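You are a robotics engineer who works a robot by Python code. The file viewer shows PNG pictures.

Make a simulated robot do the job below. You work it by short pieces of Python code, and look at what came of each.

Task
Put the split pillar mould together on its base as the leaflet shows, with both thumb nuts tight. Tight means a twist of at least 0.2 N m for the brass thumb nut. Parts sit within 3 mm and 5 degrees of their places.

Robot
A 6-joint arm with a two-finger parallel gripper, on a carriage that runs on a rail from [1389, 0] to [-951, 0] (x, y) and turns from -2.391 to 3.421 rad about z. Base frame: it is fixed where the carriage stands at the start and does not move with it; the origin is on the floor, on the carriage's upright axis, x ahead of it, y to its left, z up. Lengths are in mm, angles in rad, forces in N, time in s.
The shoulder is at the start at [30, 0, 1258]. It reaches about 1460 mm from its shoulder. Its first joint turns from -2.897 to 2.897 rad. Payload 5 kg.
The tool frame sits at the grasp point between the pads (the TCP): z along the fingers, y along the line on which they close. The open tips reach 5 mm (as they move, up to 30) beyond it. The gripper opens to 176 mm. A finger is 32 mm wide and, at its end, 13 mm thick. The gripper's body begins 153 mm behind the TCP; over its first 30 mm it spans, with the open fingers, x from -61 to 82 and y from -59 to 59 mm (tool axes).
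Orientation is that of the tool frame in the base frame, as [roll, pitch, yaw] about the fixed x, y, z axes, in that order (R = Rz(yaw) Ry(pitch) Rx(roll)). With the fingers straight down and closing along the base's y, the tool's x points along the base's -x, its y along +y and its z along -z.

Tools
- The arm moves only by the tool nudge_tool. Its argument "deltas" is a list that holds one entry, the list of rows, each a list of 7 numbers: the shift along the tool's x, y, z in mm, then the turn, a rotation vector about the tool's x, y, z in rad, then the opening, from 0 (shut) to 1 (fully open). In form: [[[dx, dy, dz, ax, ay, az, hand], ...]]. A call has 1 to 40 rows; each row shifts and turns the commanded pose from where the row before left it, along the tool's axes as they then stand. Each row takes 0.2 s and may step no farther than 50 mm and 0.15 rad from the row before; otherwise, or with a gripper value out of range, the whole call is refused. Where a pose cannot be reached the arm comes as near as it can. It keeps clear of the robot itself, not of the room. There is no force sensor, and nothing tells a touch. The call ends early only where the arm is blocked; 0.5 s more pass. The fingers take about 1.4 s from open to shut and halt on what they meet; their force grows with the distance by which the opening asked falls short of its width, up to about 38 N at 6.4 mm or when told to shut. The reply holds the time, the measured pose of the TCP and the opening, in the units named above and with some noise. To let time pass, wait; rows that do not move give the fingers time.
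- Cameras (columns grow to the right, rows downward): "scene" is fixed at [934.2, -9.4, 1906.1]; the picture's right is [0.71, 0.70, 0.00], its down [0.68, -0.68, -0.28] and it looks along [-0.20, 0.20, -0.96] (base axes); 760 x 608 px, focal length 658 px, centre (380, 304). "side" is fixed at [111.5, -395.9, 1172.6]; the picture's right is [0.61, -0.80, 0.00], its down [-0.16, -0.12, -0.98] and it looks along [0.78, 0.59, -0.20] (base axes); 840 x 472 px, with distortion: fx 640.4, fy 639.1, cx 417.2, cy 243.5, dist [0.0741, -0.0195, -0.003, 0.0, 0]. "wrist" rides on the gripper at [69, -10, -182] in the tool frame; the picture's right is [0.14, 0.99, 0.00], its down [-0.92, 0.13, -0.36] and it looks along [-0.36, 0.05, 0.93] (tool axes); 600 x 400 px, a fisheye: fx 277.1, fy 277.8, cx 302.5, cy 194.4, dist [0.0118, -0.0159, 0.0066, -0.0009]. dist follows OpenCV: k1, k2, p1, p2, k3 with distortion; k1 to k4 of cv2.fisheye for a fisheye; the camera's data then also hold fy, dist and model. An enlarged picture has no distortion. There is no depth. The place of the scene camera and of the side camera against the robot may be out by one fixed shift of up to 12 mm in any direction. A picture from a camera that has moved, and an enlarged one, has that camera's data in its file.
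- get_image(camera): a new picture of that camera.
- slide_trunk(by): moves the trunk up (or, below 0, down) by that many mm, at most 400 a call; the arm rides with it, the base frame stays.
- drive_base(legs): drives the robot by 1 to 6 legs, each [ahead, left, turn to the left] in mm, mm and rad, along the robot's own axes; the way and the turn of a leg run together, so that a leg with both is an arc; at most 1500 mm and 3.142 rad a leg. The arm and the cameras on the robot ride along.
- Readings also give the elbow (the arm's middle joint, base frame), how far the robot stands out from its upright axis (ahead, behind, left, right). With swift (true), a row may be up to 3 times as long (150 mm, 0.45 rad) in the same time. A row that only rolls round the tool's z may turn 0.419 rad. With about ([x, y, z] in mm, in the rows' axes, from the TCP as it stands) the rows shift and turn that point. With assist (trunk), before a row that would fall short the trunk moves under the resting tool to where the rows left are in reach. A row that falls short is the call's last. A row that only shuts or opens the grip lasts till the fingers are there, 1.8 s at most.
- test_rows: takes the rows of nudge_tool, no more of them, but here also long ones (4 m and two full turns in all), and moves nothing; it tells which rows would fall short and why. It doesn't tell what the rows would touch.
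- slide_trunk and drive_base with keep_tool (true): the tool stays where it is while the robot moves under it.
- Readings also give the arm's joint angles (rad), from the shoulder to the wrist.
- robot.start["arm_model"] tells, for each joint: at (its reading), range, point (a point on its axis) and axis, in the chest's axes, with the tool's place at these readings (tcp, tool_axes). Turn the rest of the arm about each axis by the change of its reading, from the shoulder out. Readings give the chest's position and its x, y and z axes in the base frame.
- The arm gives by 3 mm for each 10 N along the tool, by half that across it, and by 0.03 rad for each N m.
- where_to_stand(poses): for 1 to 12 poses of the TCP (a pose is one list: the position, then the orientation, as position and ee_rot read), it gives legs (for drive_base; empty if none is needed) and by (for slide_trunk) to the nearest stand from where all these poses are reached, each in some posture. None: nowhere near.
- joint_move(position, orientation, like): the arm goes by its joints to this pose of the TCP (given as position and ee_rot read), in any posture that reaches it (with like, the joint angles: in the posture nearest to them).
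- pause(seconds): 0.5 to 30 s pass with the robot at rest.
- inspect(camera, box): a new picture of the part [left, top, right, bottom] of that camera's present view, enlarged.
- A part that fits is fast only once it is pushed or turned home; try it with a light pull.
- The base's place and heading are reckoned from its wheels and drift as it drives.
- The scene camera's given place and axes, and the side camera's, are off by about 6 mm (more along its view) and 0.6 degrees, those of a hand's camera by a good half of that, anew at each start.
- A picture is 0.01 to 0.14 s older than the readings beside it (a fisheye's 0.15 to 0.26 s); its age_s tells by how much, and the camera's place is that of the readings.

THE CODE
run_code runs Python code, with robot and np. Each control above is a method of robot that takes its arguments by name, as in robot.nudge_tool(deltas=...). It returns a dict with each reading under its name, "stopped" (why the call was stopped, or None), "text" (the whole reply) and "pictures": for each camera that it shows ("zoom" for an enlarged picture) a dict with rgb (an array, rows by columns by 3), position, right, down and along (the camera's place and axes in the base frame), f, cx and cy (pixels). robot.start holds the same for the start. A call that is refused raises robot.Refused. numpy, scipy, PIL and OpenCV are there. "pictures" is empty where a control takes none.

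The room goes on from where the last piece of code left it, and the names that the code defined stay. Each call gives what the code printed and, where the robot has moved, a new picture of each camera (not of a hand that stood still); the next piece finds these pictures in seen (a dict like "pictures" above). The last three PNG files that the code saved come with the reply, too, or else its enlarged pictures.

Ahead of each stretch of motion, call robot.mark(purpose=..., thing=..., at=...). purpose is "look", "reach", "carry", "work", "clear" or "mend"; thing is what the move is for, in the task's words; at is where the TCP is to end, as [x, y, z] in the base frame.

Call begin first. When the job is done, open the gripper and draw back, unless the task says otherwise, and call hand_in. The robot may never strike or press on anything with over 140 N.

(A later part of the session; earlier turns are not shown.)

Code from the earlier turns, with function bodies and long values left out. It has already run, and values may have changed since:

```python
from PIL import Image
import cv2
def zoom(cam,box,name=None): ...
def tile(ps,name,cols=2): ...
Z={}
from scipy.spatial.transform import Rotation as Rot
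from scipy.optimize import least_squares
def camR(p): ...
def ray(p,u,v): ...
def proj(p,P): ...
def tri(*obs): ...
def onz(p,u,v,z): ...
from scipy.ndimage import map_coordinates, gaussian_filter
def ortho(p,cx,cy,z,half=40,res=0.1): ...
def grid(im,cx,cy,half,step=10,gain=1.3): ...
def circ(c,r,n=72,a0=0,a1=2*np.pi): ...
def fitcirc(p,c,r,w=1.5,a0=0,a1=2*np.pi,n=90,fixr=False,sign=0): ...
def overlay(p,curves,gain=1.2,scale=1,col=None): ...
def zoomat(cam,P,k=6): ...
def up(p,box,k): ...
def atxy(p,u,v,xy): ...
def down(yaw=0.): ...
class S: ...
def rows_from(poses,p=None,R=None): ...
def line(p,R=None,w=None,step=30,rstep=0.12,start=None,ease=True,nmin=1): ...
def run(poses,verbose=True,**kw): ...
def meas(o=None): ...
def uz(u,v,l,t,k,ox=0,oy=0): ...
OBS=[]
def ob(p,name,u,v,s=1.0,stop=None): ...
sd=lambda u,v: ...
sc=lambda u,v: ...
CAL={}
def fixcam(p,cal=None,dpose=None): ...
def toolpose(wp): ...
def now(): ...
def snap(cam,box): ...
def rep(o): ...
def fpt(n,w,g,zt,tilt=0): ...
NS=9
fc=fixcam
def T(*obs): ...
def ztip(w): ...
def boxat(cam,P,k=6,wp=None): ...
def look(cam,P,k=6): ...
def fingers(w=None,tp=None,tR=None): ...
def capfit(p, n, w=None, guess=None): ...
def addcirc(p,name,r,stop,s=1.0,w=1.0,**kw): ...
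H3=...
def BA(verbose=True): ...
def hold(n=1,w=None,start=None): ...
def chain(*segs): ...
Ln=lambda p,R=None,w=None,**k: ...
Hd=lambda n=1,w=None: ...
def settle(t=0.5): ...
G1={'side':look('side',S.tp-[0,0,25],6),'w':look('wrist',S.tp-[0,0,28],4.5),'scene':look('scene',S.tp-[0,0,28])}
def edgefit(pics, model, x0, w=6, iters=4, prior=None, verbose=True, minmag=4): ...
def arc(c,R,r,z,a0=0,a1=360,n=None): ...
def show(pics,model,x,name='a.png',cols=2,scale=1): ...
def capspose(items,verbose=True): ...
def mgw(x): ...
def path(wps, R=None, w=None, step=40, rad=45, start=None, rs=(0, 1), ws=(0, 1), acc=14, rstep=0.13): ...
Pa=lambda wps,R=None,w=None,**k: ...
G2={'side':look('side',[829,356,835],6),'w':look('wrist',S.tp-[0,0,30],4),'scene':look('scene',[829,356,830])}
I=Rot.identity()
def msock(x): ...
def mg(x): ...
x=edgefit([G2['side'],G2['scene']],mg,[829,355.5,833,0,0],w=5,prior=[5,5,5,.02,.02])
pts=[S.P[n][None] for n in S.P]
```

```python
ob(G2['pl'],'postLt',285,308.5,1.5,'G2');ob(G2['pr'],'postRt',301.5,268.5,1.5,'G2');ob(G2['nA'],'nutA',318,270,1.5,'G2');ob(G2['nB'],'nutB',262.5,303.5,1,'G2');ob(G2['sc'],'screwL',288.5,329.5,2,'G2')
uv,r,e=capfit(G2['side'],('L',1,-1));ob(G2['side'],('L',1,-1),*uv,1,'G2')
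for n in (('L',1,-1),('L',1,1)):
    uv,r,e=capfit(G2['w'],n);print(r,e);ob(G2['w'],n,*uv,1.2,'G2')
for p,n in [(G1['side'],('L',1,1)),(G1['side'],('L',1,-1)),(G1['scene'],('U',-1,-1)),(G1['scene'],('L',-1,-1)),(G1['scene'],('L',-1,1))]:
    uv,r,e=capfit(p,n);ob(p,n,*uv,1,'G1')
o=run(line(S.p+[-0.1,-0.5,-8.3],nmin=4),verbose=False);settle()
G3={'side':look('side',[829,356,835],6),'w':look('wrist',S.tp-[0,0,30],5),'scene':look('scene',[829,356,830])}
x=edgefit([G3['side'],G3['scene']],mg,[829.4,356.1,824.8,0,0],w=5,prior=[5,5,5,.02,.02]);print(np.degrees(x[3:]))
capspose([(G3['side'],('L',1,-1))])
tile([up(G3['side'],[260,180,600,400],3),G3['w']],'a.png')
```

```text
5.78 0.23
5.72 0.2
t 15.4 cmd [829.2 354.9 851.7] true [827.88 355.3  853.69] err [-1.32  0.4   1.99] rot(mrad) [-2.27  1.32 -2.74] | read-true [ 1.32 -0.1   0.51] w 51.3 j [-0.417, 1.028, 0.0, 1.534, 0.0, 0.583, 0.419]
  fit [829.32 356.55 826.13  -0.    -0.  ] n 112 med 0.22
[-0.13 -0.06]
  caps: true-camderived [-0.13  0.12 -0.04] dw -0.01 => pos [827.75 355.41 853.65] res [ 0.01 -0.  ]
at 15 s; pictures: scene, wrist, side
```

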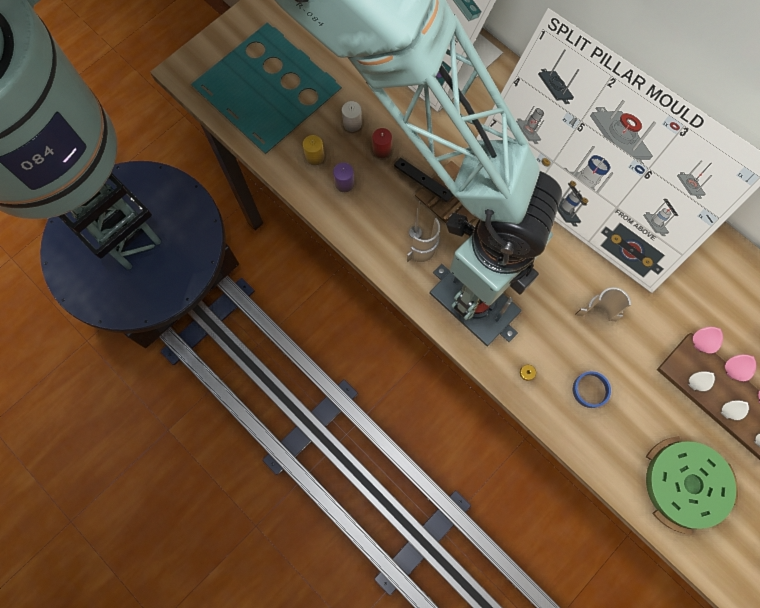

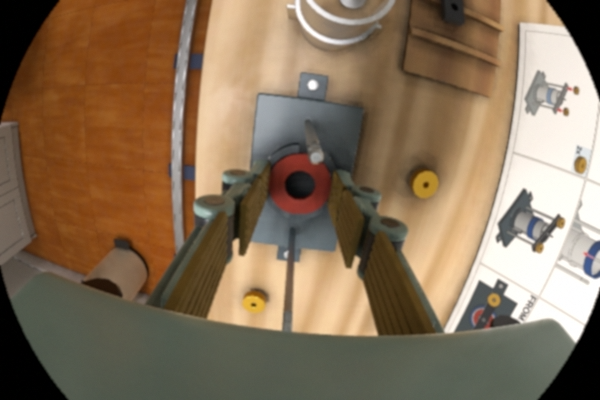

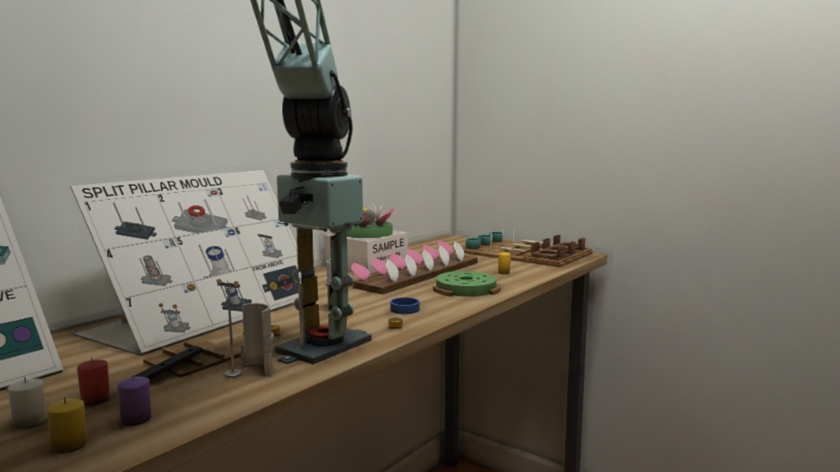

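View /workdir/runs/start0/a.png

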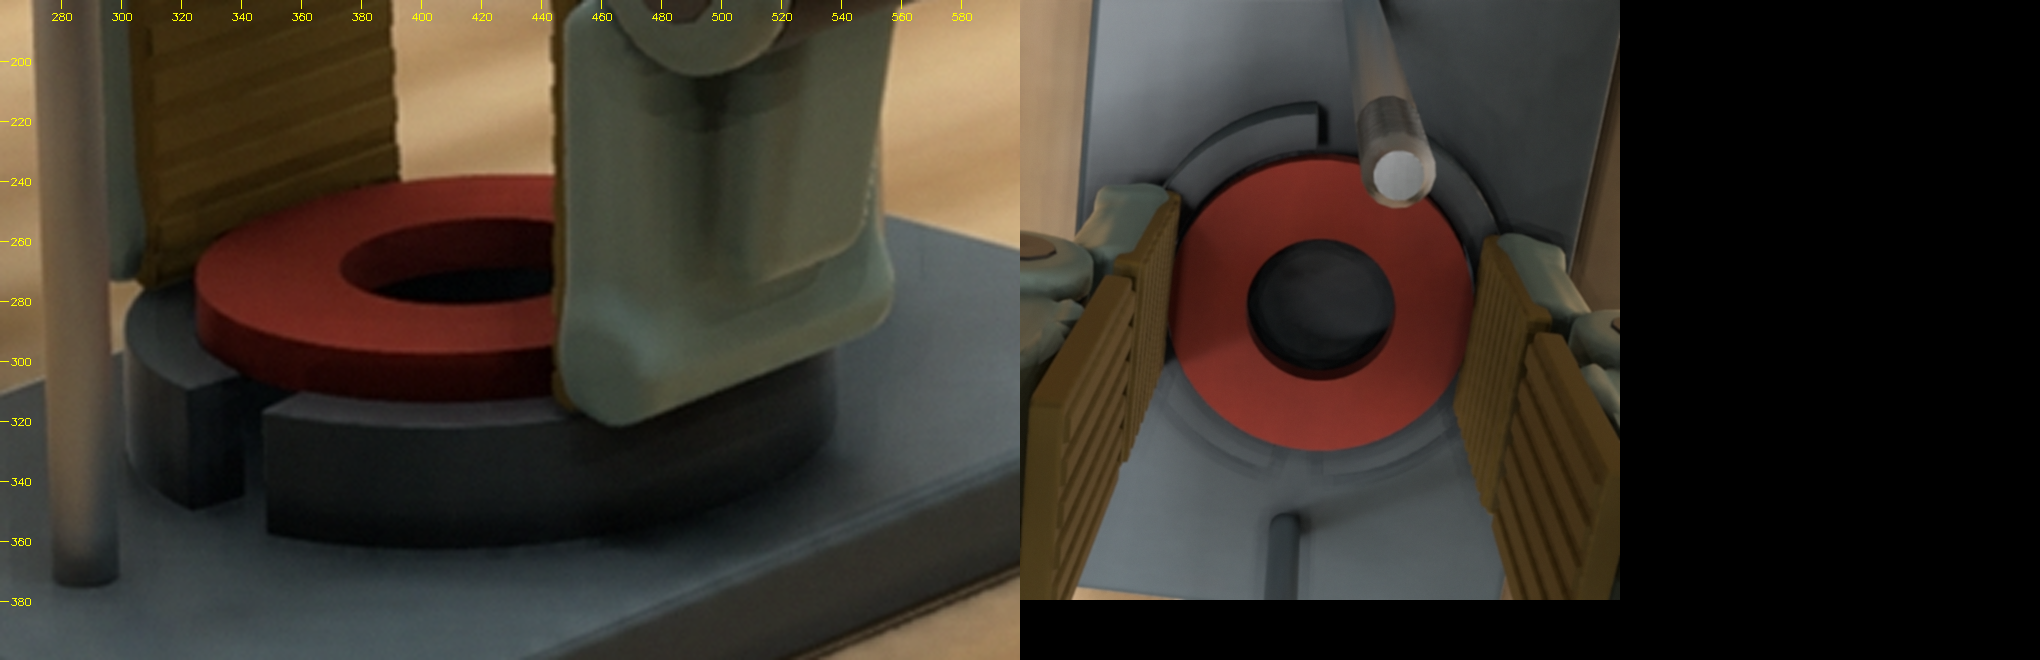

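```python
o=run(line(S.p+[0.05,-0.45,-1.0],nmin=2),verbose=False);settle()
G4={'side':look('side',[829,356,835],6),'w':look('wrist',S.tp-[0,0,30],5),'scene':look('scene',[829,356,830])}
x=edgefit([G4['side'],G4['scene']],mg,[829.4,356.1,825.3,0,0],w=5,prior=[5,5,5,.02,.02]);print(np.degrees(x[3:]))
capspose([(G4['side'],('L',1,-1))])
tile([up(G4['side'],[280,180,580,400],3),G4['w']],'a.png')
```

```text
t 16.4 cmd [829.25 354.45 850.7 ] true [827.9  355.3  853.59] err [-1.35  0.85  2.89] rot(mrad) [-2.18  1.23 -2.94] | read-true [ 1.4  -0.1   0.61] w 51.3 j [-0.417, 1.028, 0.0, 1.534, 0.0, 0.583, 0.419]
  fit [829.36 356.41 826.12  -0.    -0.  ] n 112 med 0.22
[-0.11 -0.1 ]
  caps: true-camderived [-0.08  0.09  0.02] dw -0.01 => pos [827.82 355.39 853.62] res [0. 0.]
at 16 s; pictures: scene, wrist, side, a.png
```

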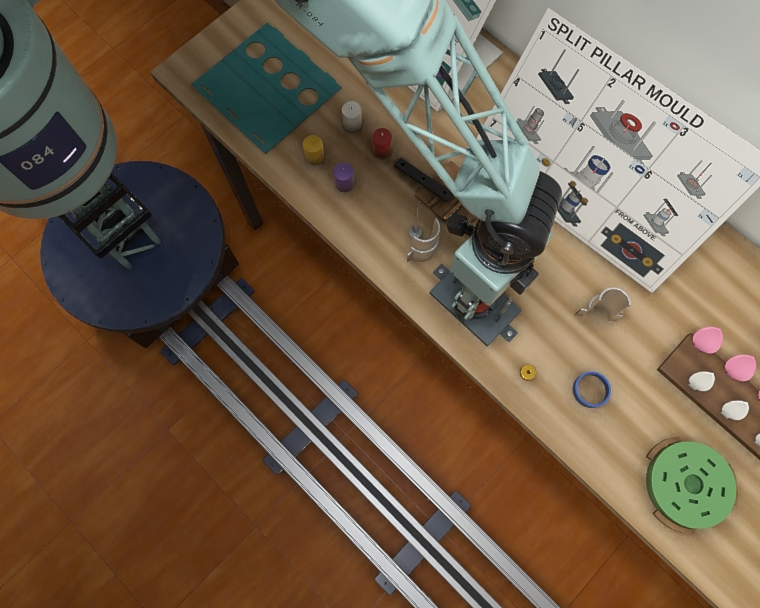

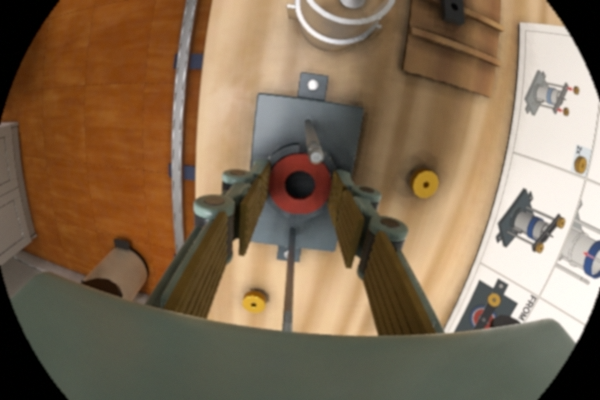

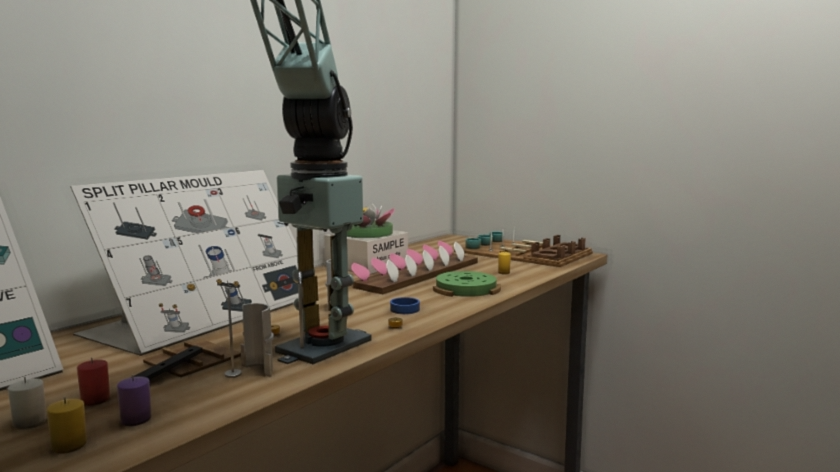

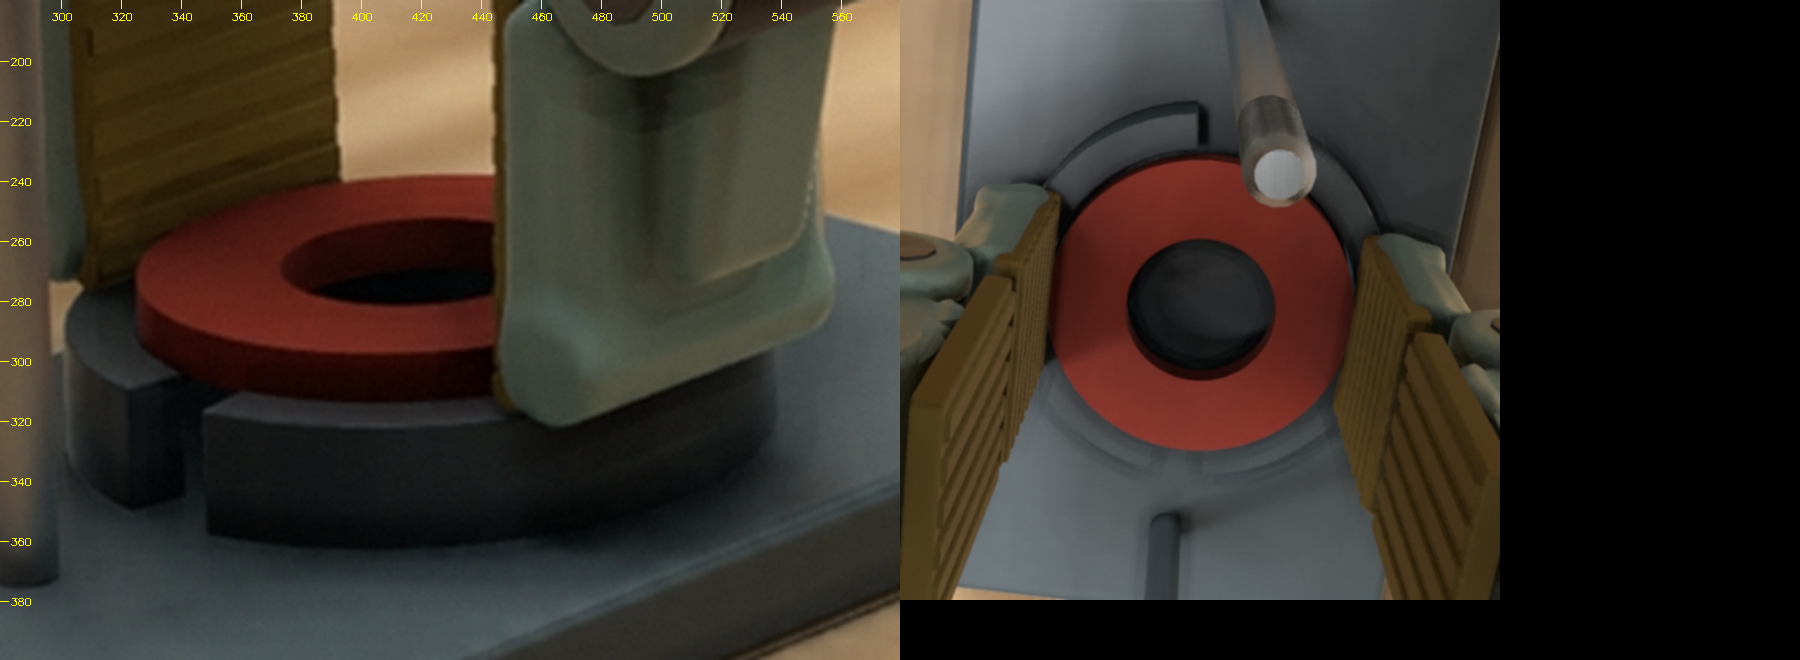

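```python
o=run(line(S.p+[0,0,2.9],nmin=2),verbose=False);settle()
G5={'side':look('side',[829,356,835],6),'w':look('wrist',S.tp-[0,0,30],5),'scene':look('scene',[829,356,830])}
x=edgefit([G5['side'],G5['scene']],mg,[829.4,356.1,826.1,0,0],w=5,prior=[5,5,5,.02,.02]);print(np.degrees(x[3:]))
capspose([(G5['side'],('L',1,-1))])
tile([up(G5['side'],[280,180,580,400],3),up(G5['scene'],[300,260,550,480],3)],'a.png')
```

```text
t 17.6 cmd [829.25 354.45 853.6 ] true [829.98 353.98 853.33] err [ 0.73 -0.47 -0.27] rot(mrad) [-0.36 -1.98 -2.17] | read-true [-0.28  0.62  1.67] w 51.3 j [-0.417, 1.026, 0.0, 1.536, -0.002, 0.578, 0.421]
  fit [829.88 355.89 826.17  -0.    -0.  ] n 115 med 0.23
[-0.13 -0.22]
   skip side ('L', 1, -1) 8.0 0.29
Traceback (most recent call last):
  File "code28", line 5, in <module>
    capspose([(G5['side'],('L',1,-1))])
    ~~~~~~~~^^^^^^^^^^^^^^^^^^^^^^^^^^^
  File "code23", line 15, in capspose
    if verbose: print('  caps: true-camderived',s.x[:3],'dw',s.x[3].round(2),'=> pos',obs[0][0]['tp']+s.x[:3],'res',s.fun[:-4])
                                                                                      ~~~^^^
IndexError: list index out of range
at 18 s; pictures: scene, wrist, side, 129_zoom.png, 130_zoom.png, 131_zoom.png
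```

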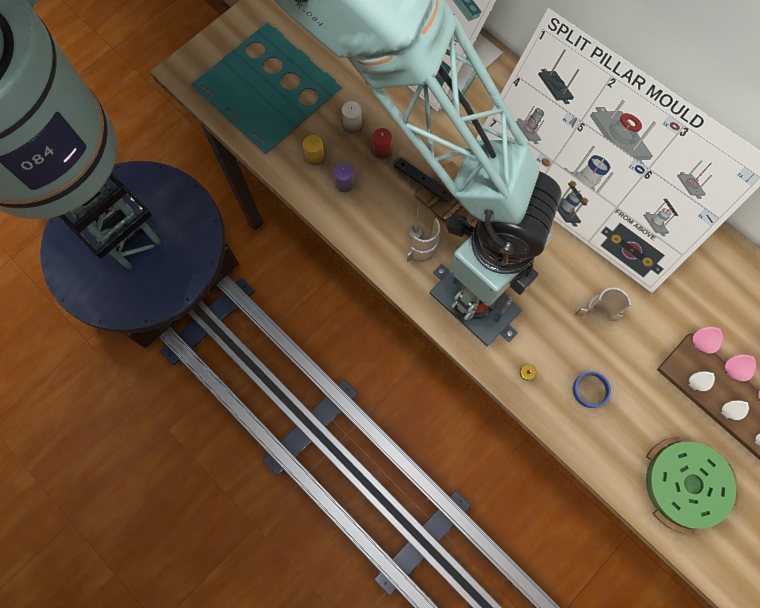

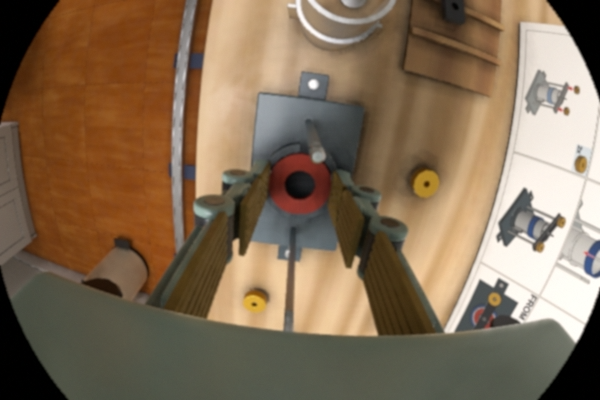

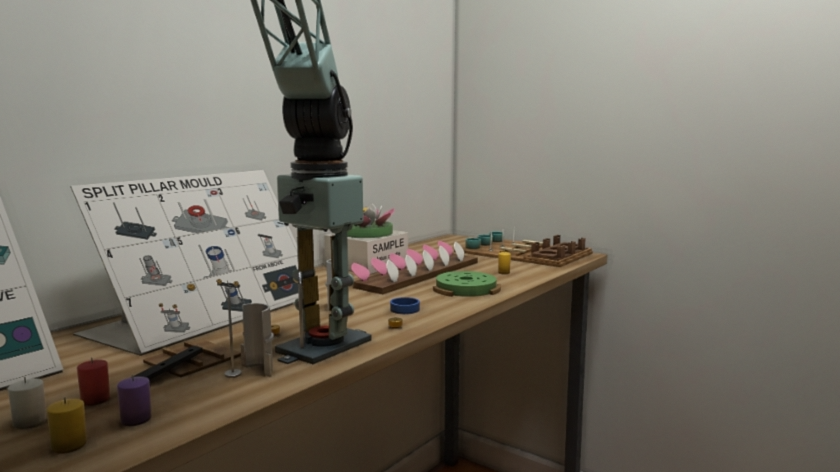

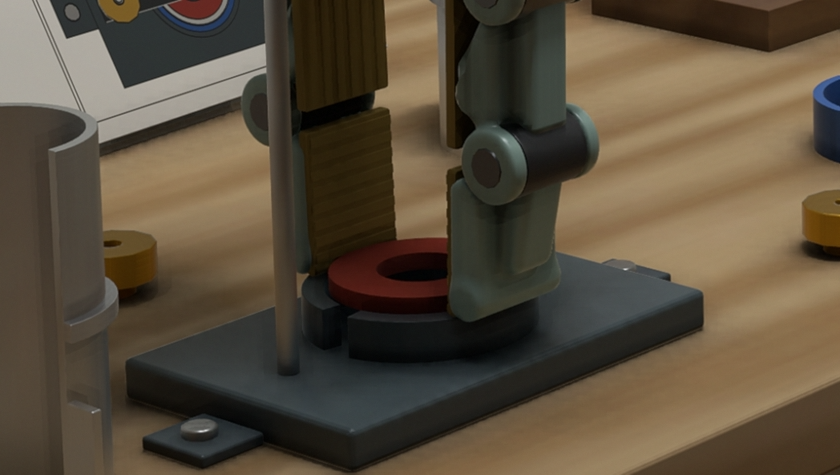

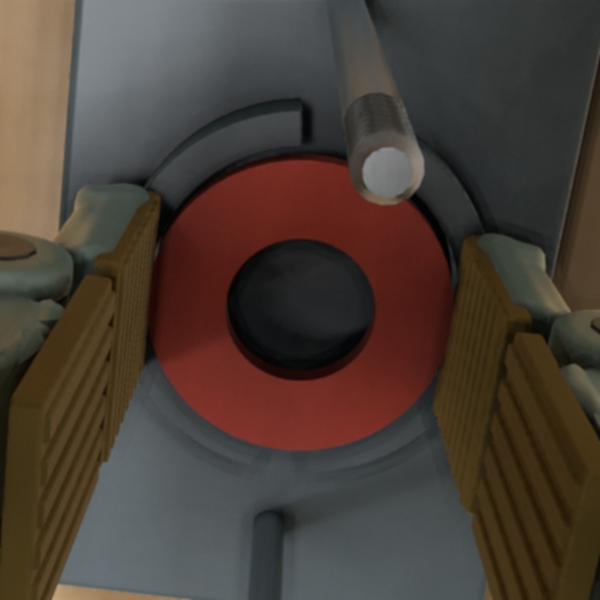

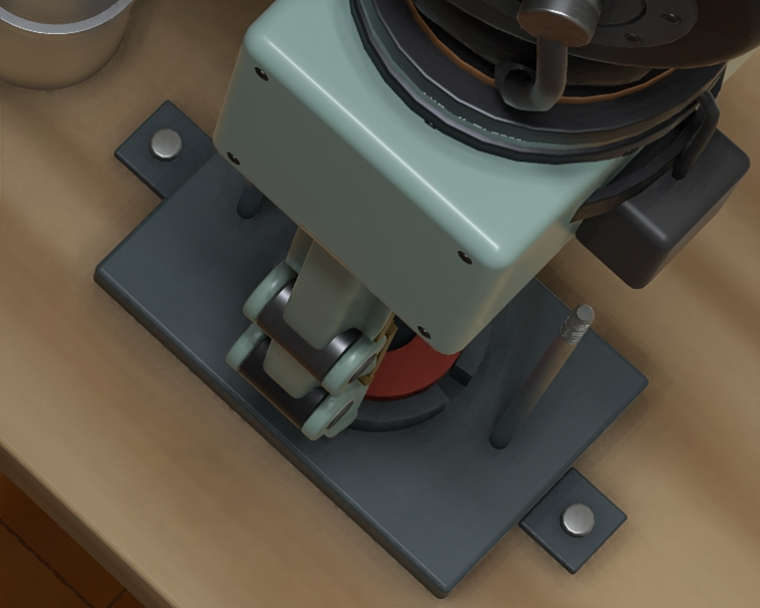

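```python
o=run(chain(Ln(S.p+[-0.4,0.2,0.3],nmin=1),Hd(1)),verbose=False)
robot.mark(purpose='clear',thing='red gasket',at=list(map(float,S.p)))
o=run(hold(1,60),verbose=False);settle()
G6={'side':look('side',[829,356,835],6),'w':look('wrist',S.tp-[0,0,35],5),'scene':look('scene',[829,356,830])}
tile([G6['side'],G6['w']],'a.png')
```

```text
t 19.4 cmd [828.85 354.65 853.9 ] true [828.36 356.76 853.97] err [-0.49  2.11  0.07] rot(mrad) [-2.73 -1.33 -2.02] | read-true [-0.76 -1.76  0.03] w 60.2 j [-0.419, 1.026, 0.0, 1.538, -0.003, 0.579, 0.424]
at 19 s; pictures: scene, wrist, side, a.png
```

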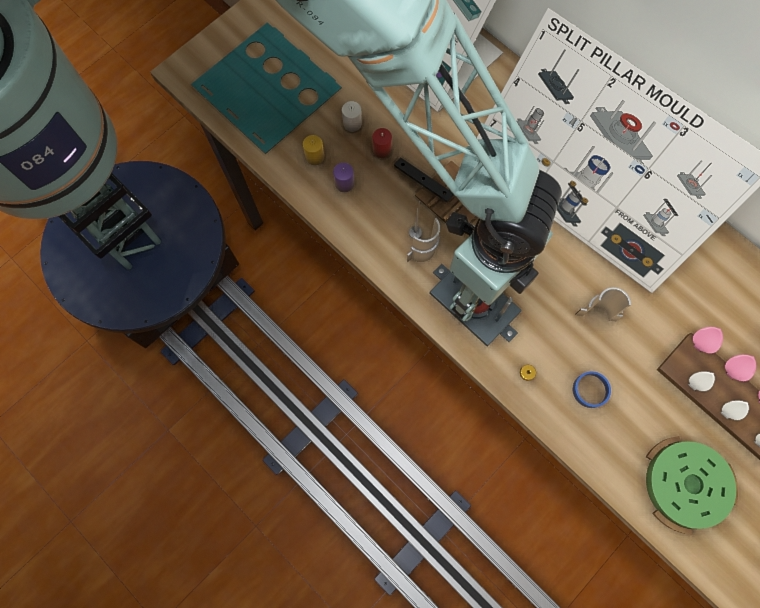

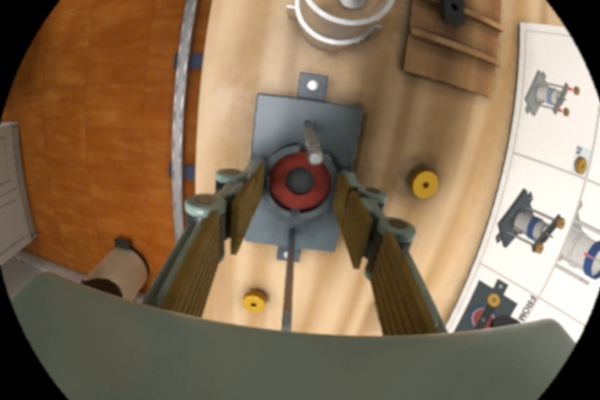

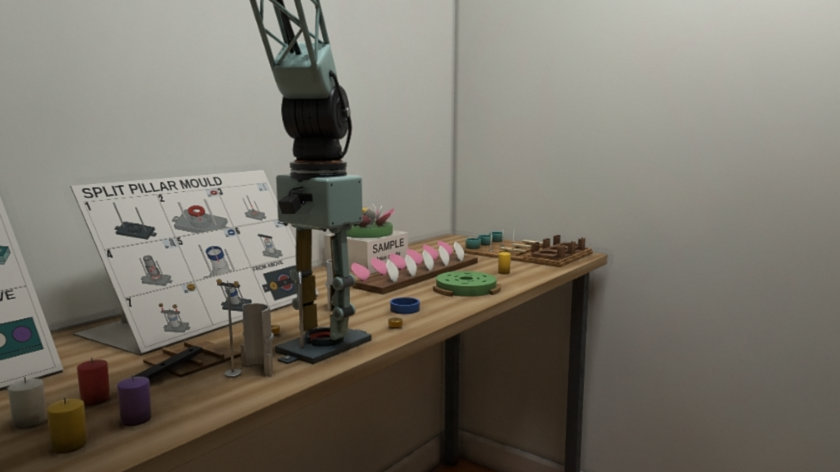

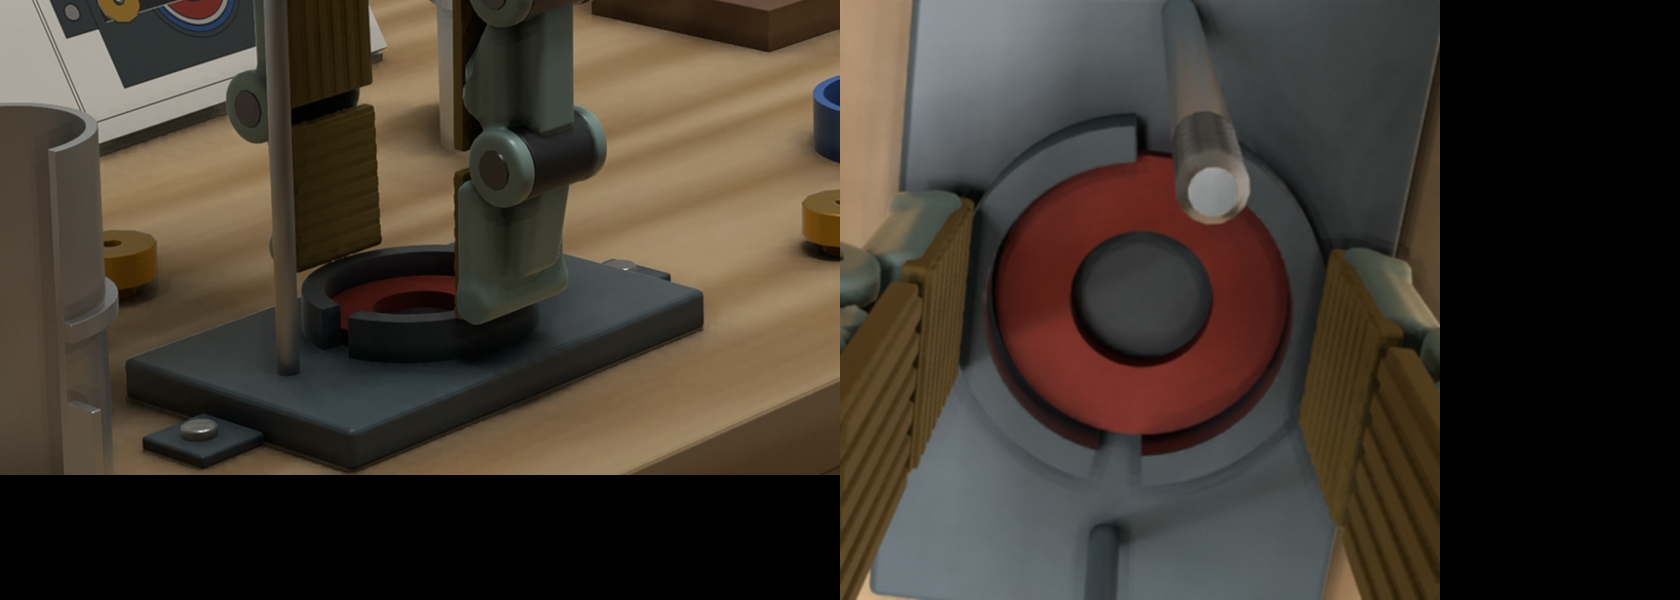

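```python
robot.mark(purpose='reach',thing='wick pin',at=[661.6,378.2,931])
o=run(path([[828.9,355,1000],[661.5,377.6,1000],[661.5,377.6,931]],w=26,ws=(0.3,0.8),rad=35),verbose=False);settle()
P1={'side':look('side',[661,378,915],5),'w':look('wrist',[661,378,905],5),'scene':look('scene',[661,378,880]),'sb':look('scene',[829,356,830]),'db':look('side',[829,356,835])}
def mgs(x):
    c=x[:3]
    return [(0,arc(c,I,25.95,0,10,170)),(0,arc(c,I,12.72,0)),(1,arc(c,I,12.72,0,-20,120)),(1,arc(c,I,25.95,0,10,100))]
xg=edgefit([P1['sb'],P1['db']],mgs,[829.4,356.3,813.9],w=5)
pin=[np.array([S.P['pint'],S.P['pint']*[1,1,0]+[0,0,802]])]
tile([overlay(fc(P1[k]),fingers()+pin,col=(0,255,0)) for k in ('side','w','scene')]+[overlay(fc(P1['sb']),[P for j,P in mgs(xg) if j==0],col=(0,255,0))],'a.png')
```

```text
t 22.9 cmd [661.5 377.6 931. ] true [663.38 376.76 928.94] err [ 1.88 -0.84 -2.06] rot(mrad) [ 0.65  0.94 -5.16] | read-true [-1.68  0.64  1.76] w 25.9 j [-0.538, 0.81, 0.0, 1.906, 0.005, 0.428, 0.538]
  fit [828.85 356.55 814.93] n 150 med 0.02
at 23 s; pictures: scene, wrist, side, a.png
```

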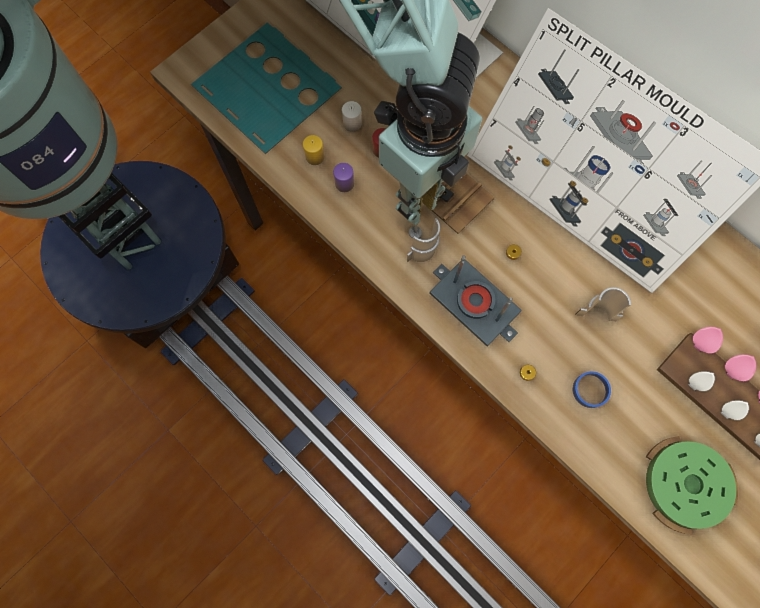

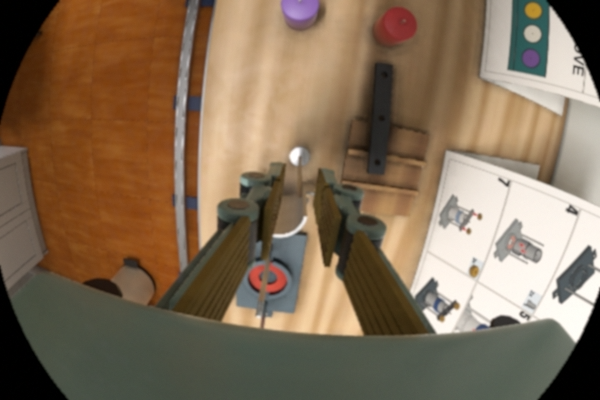

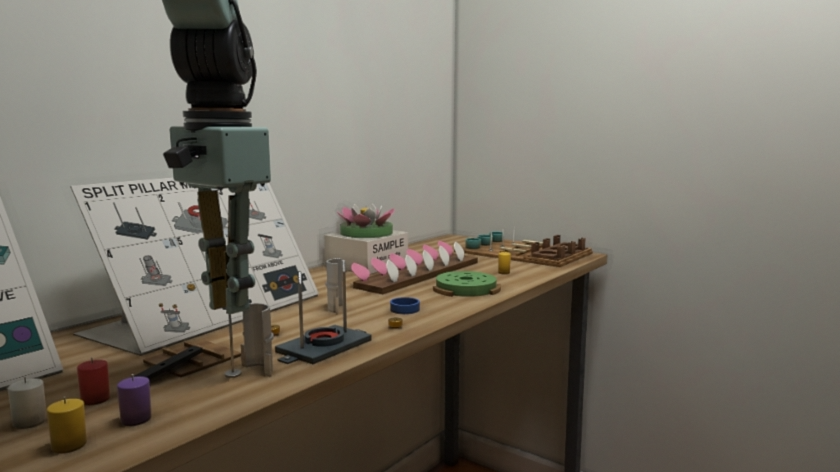

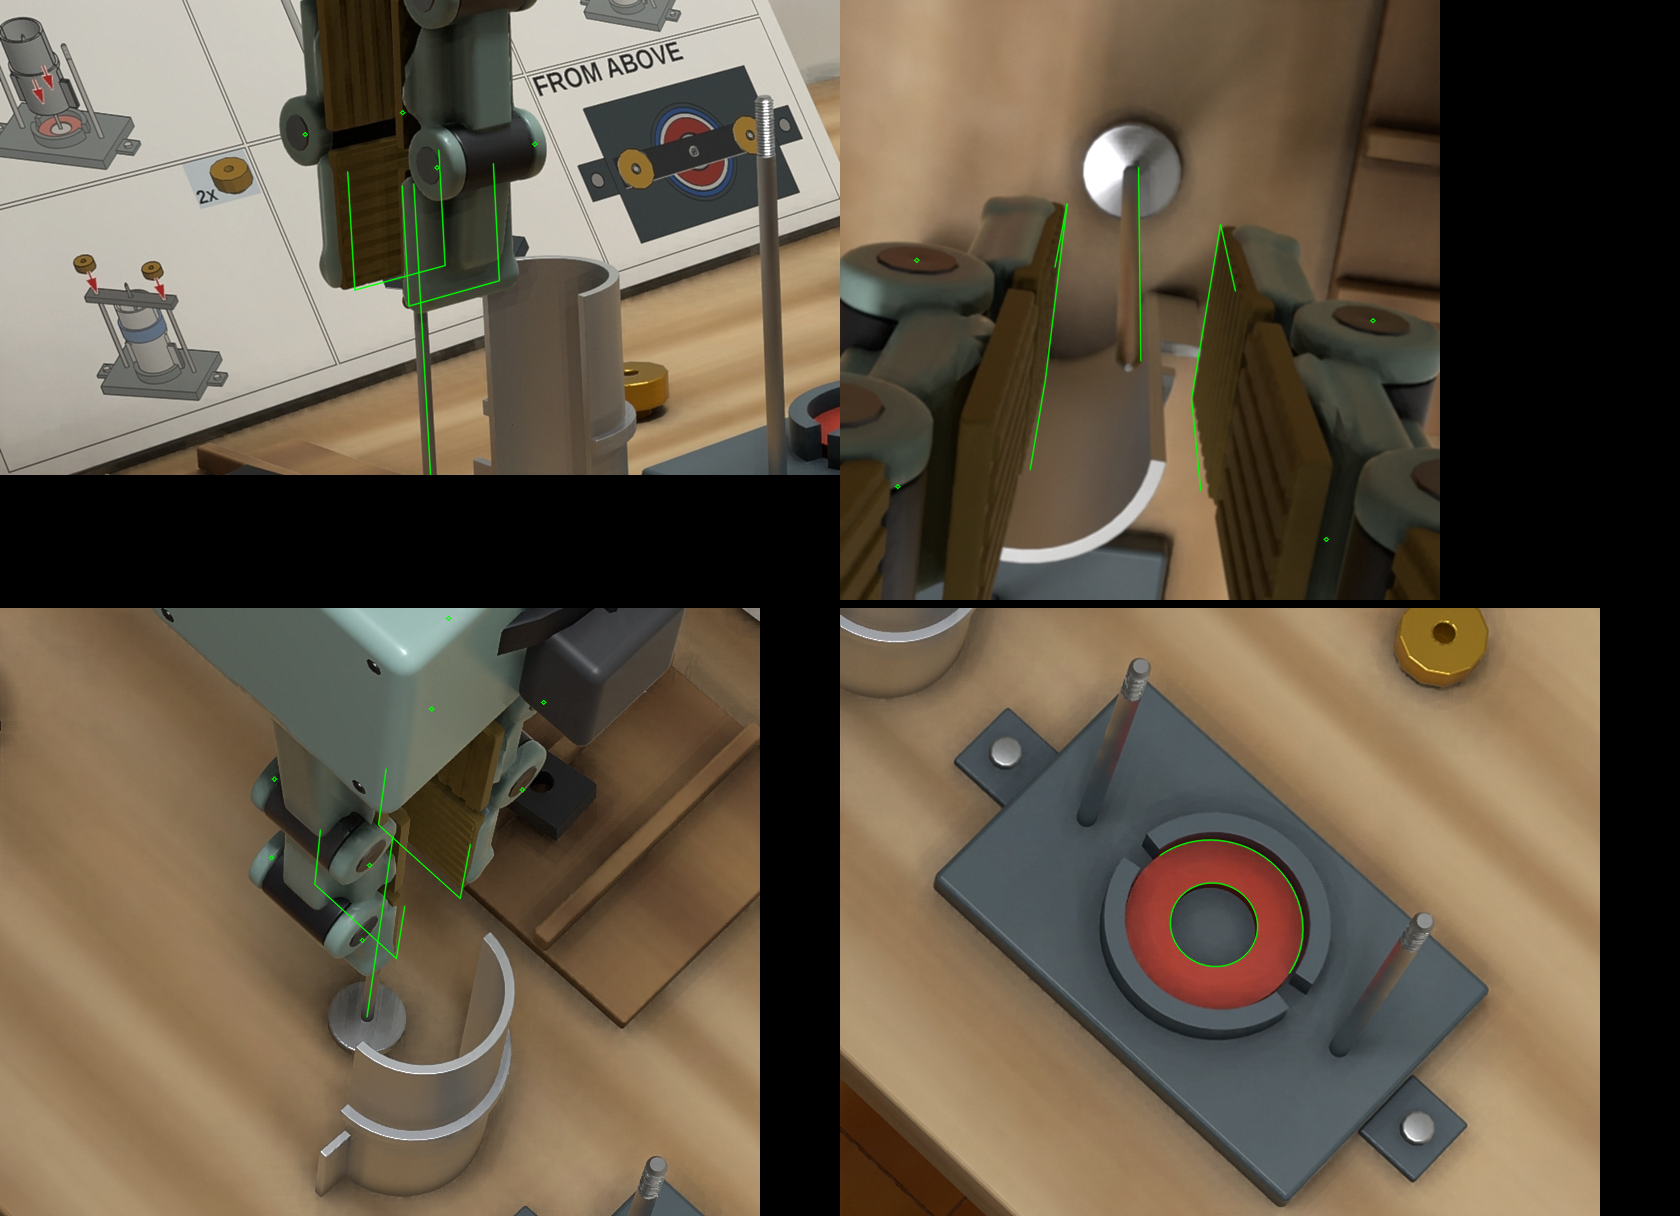

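```python
def capfit(p,n,w=None,guess=None,off=np.zeros(3)):
    q=fc(p);w=p['w'] if w is None else w
    c0=p['tp']+(off if p['cam']!='wrist' else 0)+p['tR'].apply(fpt(n,w,S.g,ztip(w),2.5))
    ax=p['tR'].apply([1,0,0]);e1=p['tR'].apply([0,1,0]);e2=p['tR'].apply([0,0,1])
    if guess is not None:
        o,d=ray(q,*guess);c0=o+d*np.dot(c0-o,ax)/np.dot(d,ax)
    rgb=p['rgb'].astype(float);g=gaussian_filter(rgb[...,1]+0.5*rgb[...,2]-0.5*rgb[...,0],0.8)
    A=np.linspace(0,2*np.pi,40,endpoint=False);D=np.outer(np.cos(A),e1)+np.outer(np.sin(A),e2)
    best=(-1e9,c0)
    for a in np.arange(-4,4.1,.5):
        for b in np.arange(-4,4.1,.5):
            c=c0+a*e1+b*e2;ui=proj(q,c+5.0*D);uo=proj(q,c+6.3*D)
            vi=map_coordinates(g,[ui[:,1],ui[:,0]],order=1);vo=map_coordinates(g,[uo[:,1],uo[:,0]],order=1)
            sc_=np.mean(np.clip((vo-vi)/(vo+vi+5),-.15,.15))
            if sc_>best[0]: best=(sc_,c)
    c=best[1];r=5.62;wd=0.9
    for it in range(3):
        pts=[]
        for a,dd in zip(A,D):
            rs=np.linspace(r-wd,r+wd,31);uv=proj(q,c+np.outer(rs,dd))
            k=np.argmax(np.gradient(map_coordinates(g,[uv[:,1],uv[:,0]],order=1)));pts.append([rs[k]*np.cos(a),rs[k]*np.sin(a)])
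        pts=np.array(pts);s=least_squares(lambda z:np.hypot(*(pts-z[:2]).T)-z[2],[0,0,r],loss='cauchy',f_scale=.2)
        c=c+s.x[0]*e1+s.x[1]*e2;r=s.x[2];wd=0.8
    return proj(q,c)[0],round(r,2),round(float(np.median(np.abs(s.fun))),2)
def now():
    wp=robot.get_image(camera='wrist')['pictures']['wrist'];cp,cR=toolpose(wp);rp,rR=meas();S.wp=wp;S.cp,S.cR=cp,cR
    m=(cp+rp)/2
    S.tp=m if np.linalg.norm(m-S.p)>2.5 else 0.6*S.p+0.4*m
    rv=((cR*S.R.inv()).as_rotvec()+(rR*S.R.inv()).as_rotvec())/2
    S.tR=Rot.from_rotvec(rv*(0.6 if np.linalg.norm(rv)<0.012 else 1))*S.R
    return S.tp,S.tR
def rep(o):
    now();rp,rR=meas(o)
    print('t',o['clock'],'cmd',S.p,'| cam-cmd',S.cp-S.p,'read-cmd',rp-S.p,'| rot cam',1000*(S.cR*S.R.inv()).as_rotvec(),'read',1000*(rR*S.R.inv()).as_rotvec(),'w',o['width'],'j7',o['joint angles'][6])
def snap(cam,box):
    p=robot.inspect(camera=cam,box=[int(round(b)) for b in box])['pictures']['zoom']
    p['tp'],p['tR']=S.tp.copy(),S.tR;p['w']=S.last['width'];p['cam']=cam
    return p
def capspose(items,verbose=True,add=None):
    obs=[]
    for p,n,*gs in items:
        uv,r,e=capfit(p,n,guess=gs[0] if gs else None)
        if abs(r-5.62)<0.3 and e<0.4:
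            obs.append((p,n,uv))
            if add: ob(p,n,*uv,1 if p['cam']!='wrist' else 1.5,add)
        elif verbose: print('   skip',p['cam'],n,r,e)
    if not obs: return None
    def f(x):
        r=[]
        for p,n,uv in obs:
            X=p['tp']+(x[:3] if p['cam']!='wrist' else 0)+p['tR'].apply(fpt(n,p['w']+x[3],S.g,ztip(p['w'])+S.dz,2.5))
            r+=list(proj(fc(p),X)[0]-uv)
        return np.r_[r,x[:3]/2,x[3]/1]
    s=least_squares(f,np.zeros(4));P=obs[0][0]['tp']+s.x[:3]
    if verbose: print('  caps pos',P,'-cmd',P-S.p,'dw',s.x[3].round(2),'res',s.fun[:-4])
    return P
rep(S.last)
for p in P1.values(): p['tp'],p['tR']=S.tp.copy(),S.tR
capspose([(P1['side'],('L',1,1)),(P1['side'],('L',1,-1)),(P1['scene'],('U',-1,-1)),(P1['scene'],('L',-1,-1)),(P1['w'],('L',1,1)),(P1['w'],('L',1,-1))],add='P1')
print(fitcirc(fc(P1['sb']),[829,356.6,813.9],12.72,w=1))
print('pin foot',fitcirc(fc(P1['scene']),[661.6,378.3,802.2],11.85,w=1,a0=0.3,a1=4.5))
Image.fromarray(overlay(fc(P1['db']),[circ([829,356.8,813.9],12.72),circ([829,356.8,813.9],25.95)],gain=2,scale=2)).save('a.png')
```

```text
t 22.9 cmd [661.5 377.6 931. ] | cam-cmd [ 1.88 -0.84 -2.06] read-cmd [ 0.2 -0.2 -0.3] | rot cam [ 0.65  0.94 -5.16] read [-0.59  4.   -3.59] w 25.9 j7 0.538
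  caps pos [661.96 378.52 929.64] -cmd [ 0.46  0.92 -1.36] dw -0.18 res [-0.05  0.13  0.38 -0.09 -0.61  0.38  0.55 -0.68  0.38 -0.41  0.33 -0.12]
(array([828.78, 356.84, 813.9 ]), 12.76, 0.04)
pin foot (array([661.69, 378.02, 802.2 ]), 11.86, 0.08)
at 23 s; pictures: a.png
```

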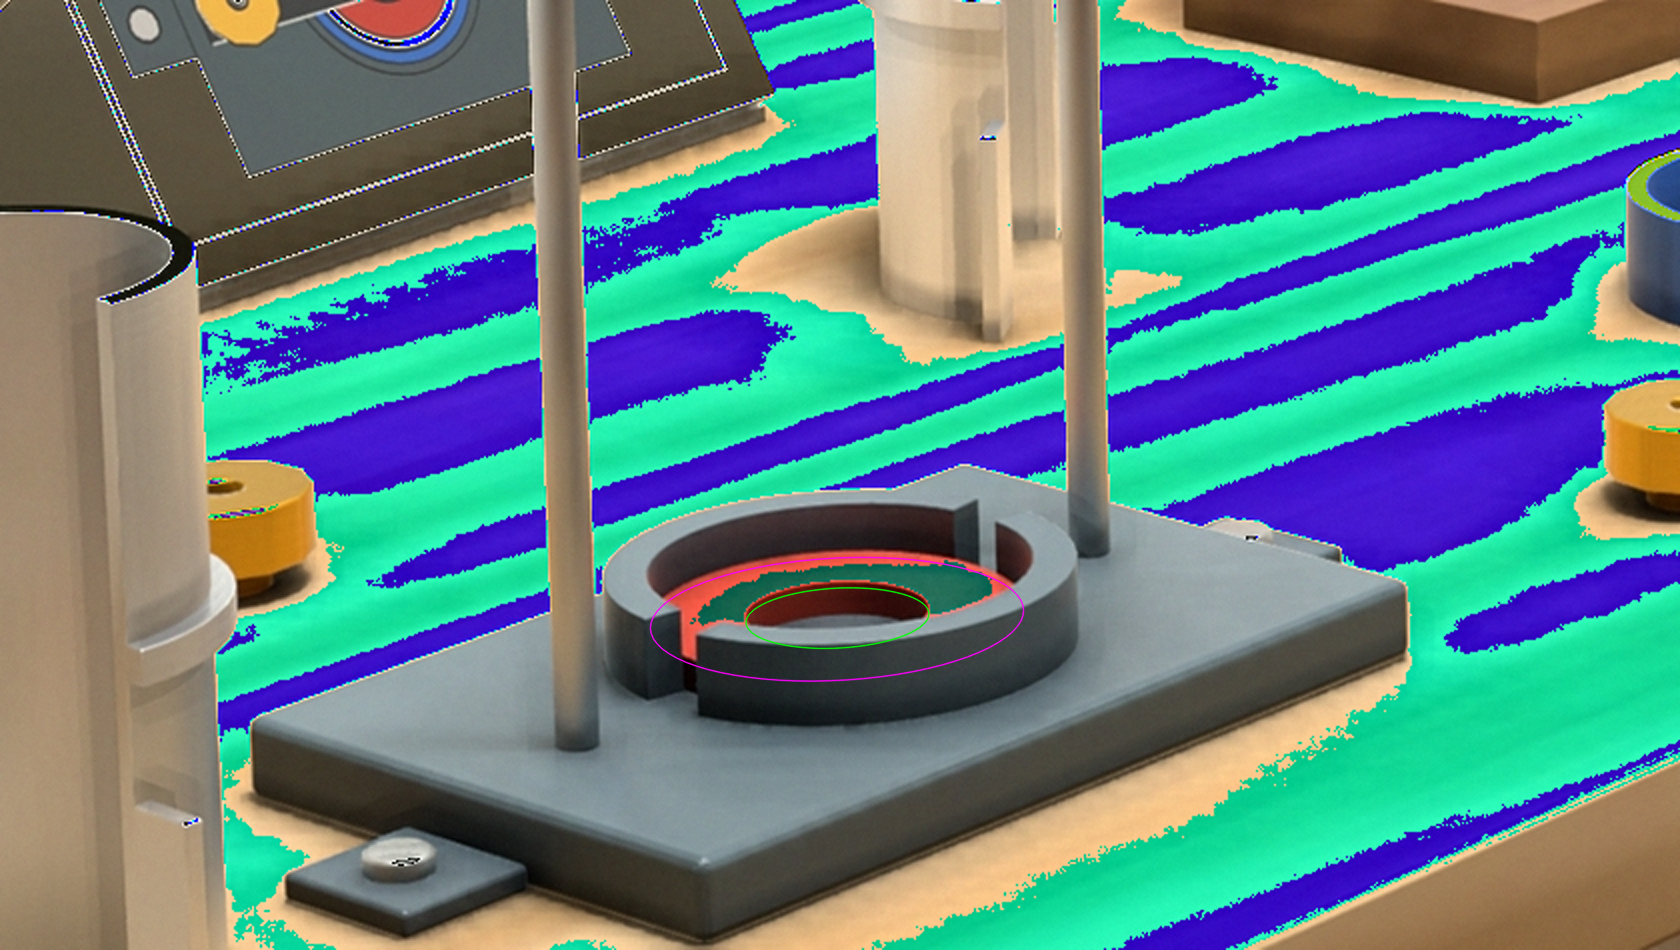

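```python
def overlay(p,curves,gain=1.2,scale=1,col=(0,255,0)):
    im=np.clip(p['rgb'].astype(float)*gain,0,255).astype(np.uint8)
    if scale!=1: im=cv2.resize(im,None,fx=scale,fy=scale,interpolation=cv2.INTER_CUBIC)
    im=im.copy()
    for k,cu in enumerate(curves):
        uv=np.clip((proj(p,cu)+.5)*scale-.5,-5000,5000)
        if len(uv)==1: cv2.circle(im,tuple(np.int32(uv[0]*16)),32,col,1,cv2.LINE_AA,4)
        else: cv2.polylines(im,[np.int32(uv*16)],False,col,1,cv2.LINE_AA,4)
    return im
cmds={'H1':([594,315,950],[593.4,314.2,948.8]),'H1w':([594,315,950],[593.4,314.2,948.8]),'H3':([596.3,333,836],[597.2,332.8,835.8]),'G1':([596,332.1,875],[595.6,332.1,874.7]),'G2':([829.3,355.4,860],[827.6,354.8,860.5])}
done=set()
for o_ in OBS:
    p=o_[0]
    if o_[5] in cmds and id(p) not in done:
        done.add(id(p));c_,r_=cmds[o_[5]];p['tp']=0.6*np.array(c_)+0.2*np.array(r_)+0.2*p['tp'];p['tR']=Rot.from_rotvec(0.5*(p['tR']*down().inv()).as_rotvec())*down()
ob(P1['w'],'pint',289,368,2,'P1')
LEVEL=[('h1n','h2n'),('h1f','h2f'),('h1n','h1f'),('nutA','nutB'),('postLt','postRt')]
def BA(verbose=True):
    names=sorted({o[1] for o in OBS if isinstance(o[1],str)});stops=sorted({o[5] for o in OBS if o[5]})
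    P0=[S.P[n] if n in S.P else tri(*[(fixcam(o[0]),o[2],o[3]) for o in OBS if o[1]==n])[0] for n in names]
    x0=np.concatenate([np.zeros(21),[16,17,18,44,94,0],np.tile([0,0,0,0,0,0,0,0,2.5],len(stops)),np.ravel(P0),[0]])
    def un(x):
        cal={'scene':np.r_[x[0:3]+x[18:21],x[3:6]*1e-3],'side':np.r_[x[6:9]+x[18:21],x[9:12]*1e-3],'wrist':np.r_[x[12:15],x[15:18]*1e-3]}
        st={s:x[27+NS*i:27+NS*(i+1)] for i,s in enumerate(stops)}
        return cal,x[21:27],st,dict(zip(names,x[27+NS*len(stops):-1].reshape(-1,3)))
    def f(x):
        cal,g,st,P=un(x);r=[];cache={}
        for p,n,u,v,s,stop in OBS:
            dp=np.r_[st[stop][:3],st[stop][3:6]*1e-3] if stop else None
            key=(id(p),stop)
            if key not in cache: cache[key]=fixcam(p,cal,dp)
            q=cache[key]
            X=P[n] if isinstance(n,str) else p['tp']+dp[:3]+(Rot.from_rotvec(dp[3:])*p['tR']).apply(fpt(n,p['w']+st[stop][7],g,ztip(p['w'])+st[stop][6]+x[-1],st[stop][8]))
            r+=list((proj(q,X)[0]-(u,v))/s)
        r+=list(x[0:3]/5)+list(x[3:6]/8)+list(x[6:9]/5)+list(x[9:12]/8)+list(x[12:15]/3)+list(x[15:18]/5)+list(x[18:21]/6)
        for s in stops: r+=list(st[s][:3]/0.7)+list(st[s][3:6]/2)+[st[s][7]/0.4,st[s][6]/(1 if s=='S' else .2),(st[s][8]-2.5)/.5]
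        r+=[x[-1]/0.5,g[5]/0.5]+[(P[a][2]-P[b][2])/0.2 for a,b in LEVEL]
        return np.array(r)
    s=least_squares(f,x0,loss='soft_l1',f_scale=1.5,x_scale='jac',max_nfev=25)
    cal,g,st,P=un(s.x);CAL.update(cal);S.g=g;S.st=st;S.P=P;S.dz=s.x[-1]
    r=s.fun[:2*len(OBS)].reshape(-1,2)
    if verbose:
        print('rms',r.std(),'dz',S.dz)
        for o,e in zip(OBS,r):
            if np.abs(e).max()>2: print('  big',o[1],o[0]['cam'],o[5],e)
        for k,v in cal.items(): print(k,v[:3],v[3:]*1e3)
        print('finger',g)
        for k,v in st.items(): print(k,v)
        for k,v in P.items(): print(k,v)
BA()
xs=edgefit([Z['b'],Z['db']],msock,[829.3,356.1,822,26.9,32.9],w=4,minmag=1.5)
xg=edgefit([P1['sb'],P1['db']],mgs,[828.9,356.5,814.9],w=4,minmag=2)
print('hand',P1['w']['tp']+S.st['P1'][:3],'pin',S.P['pint'])
```

```text
rms 0.4035258822215007 dz 0.12487487767494922
scene [ 3.03  8.29 14.64] [ 3.77 -2.55 -1.3 ]
side [-5.32  4.5   2.34] [ 3.64 -3.39  0.47]
wrist [ 3.59  0.31 -4.75] [-4.3   7.57 -1.15]
finger [15.72 17.15 16.97 44.42 94.36  0.53]
G1 [-0.25  0.05 -0.15 -0.13 -0.02 -0.31  0.01 -0.08  2.46]
G2 [-0.12  0.33  0.35  0.24  0.15 -0.36 -0.04 -0.17  2.26]
H1 [ 0.06 -0.07 -0.4  -1.19 -0.2   0.08  0.03  0.29  2.42]
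H1w [ 0.28 -0.71  0.17 -0.27 -0.44 -0.27 -0.    0.    2.5 ]
H3 [ 0.04  0.05  0.31  0.81  0.14 -0.31  0.01  0.    2.46]
P1 [-0.08 -0.08 -0.24 -0.09  0.32  0.06  0.01  0.1   2.42]
S [ 0.06  0.28 -0.1   0.67  0.7   0.05 -0.07  0.03  2.67]
barL [551.68 457.53 808.37]
barM [601.1  460.99 814.81]
barR [650.58 464.28 821.53]
gasket [596.26 332.4  802.92]
h1f [692.49 386.59 898.19]
h1n [689.55 337.31 898.15]
h2f [1020.19  498.22  898.21]
h2n [980.25 470.25 898.11]
nutA [978.94 324.08 813.66]
nutB [816.34 471.87 813.64]
pint [661.52 377.1  931.62]
postLt [778.99 355.18 938.42]
postRt [878.75 355.08 938.43]
ring [1075.41  378.18  816.51]
screwL [747.29 355.48 805.17]
  fit [828.93 355.37 822.46  26.81  32.81] n 207 med 0.23
  fit [828.38 355.78 815.58] n 150 med 0.03
hand [661.84 377.31 930.29] pin [661.52 377.1  931.62]
at 23 s; pictures: none, as the robot has not moved
```

```python
robot.mark(purpose='reach',thing='wick pin',at=[661.5,377.4,931])
o=run(chain(Ln([661.5,377.35,930.6],w=14,nmin=1),Hd(1,0),Hd(1)),verbose=False);rep(o)
robot.mark(purpose='carry',thing='wick pin',at=[828.4,355.8,943])
o=run(path([[661.5,377.35,1098],[828.4,355.8,1098],[828.4,355.8,956]],rad=40,acc=10),verbose=False);settle()
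P2={'side':look('side',[829,356,870],5),'db':look('side',[829,356,835]),'w':look('wrist',[829,356,830],6),'scene':look('scene',[829,356,830])}
tile([P2['side'],P2['db'],P2['w'],P2['scene']],'a.png')
```

```text
t 24.1 cmd [661.5  377.35 930.6 ] | cam-cmd [ 1.89 -0.5  -1.76] read-cmd [0.2  0.15 0.  ] | rot cam [ 0.59  0.89 -5.12] read [-0.59  4.   -3.59] w 3.5 j7 0.538
t 28.1 cmd [828.4 355.8 956. ] | cam-cmd [ 1.08  0.35 -0.78] read-cmd [ 0.1 -0.4 -0.6] | rot cam [-1.22  2.45 -3.23] read [-0.59  4.   -3.59] w 3.5 j7 0.421
at 28 s; pictures: scene, wrist, side, a.png
```

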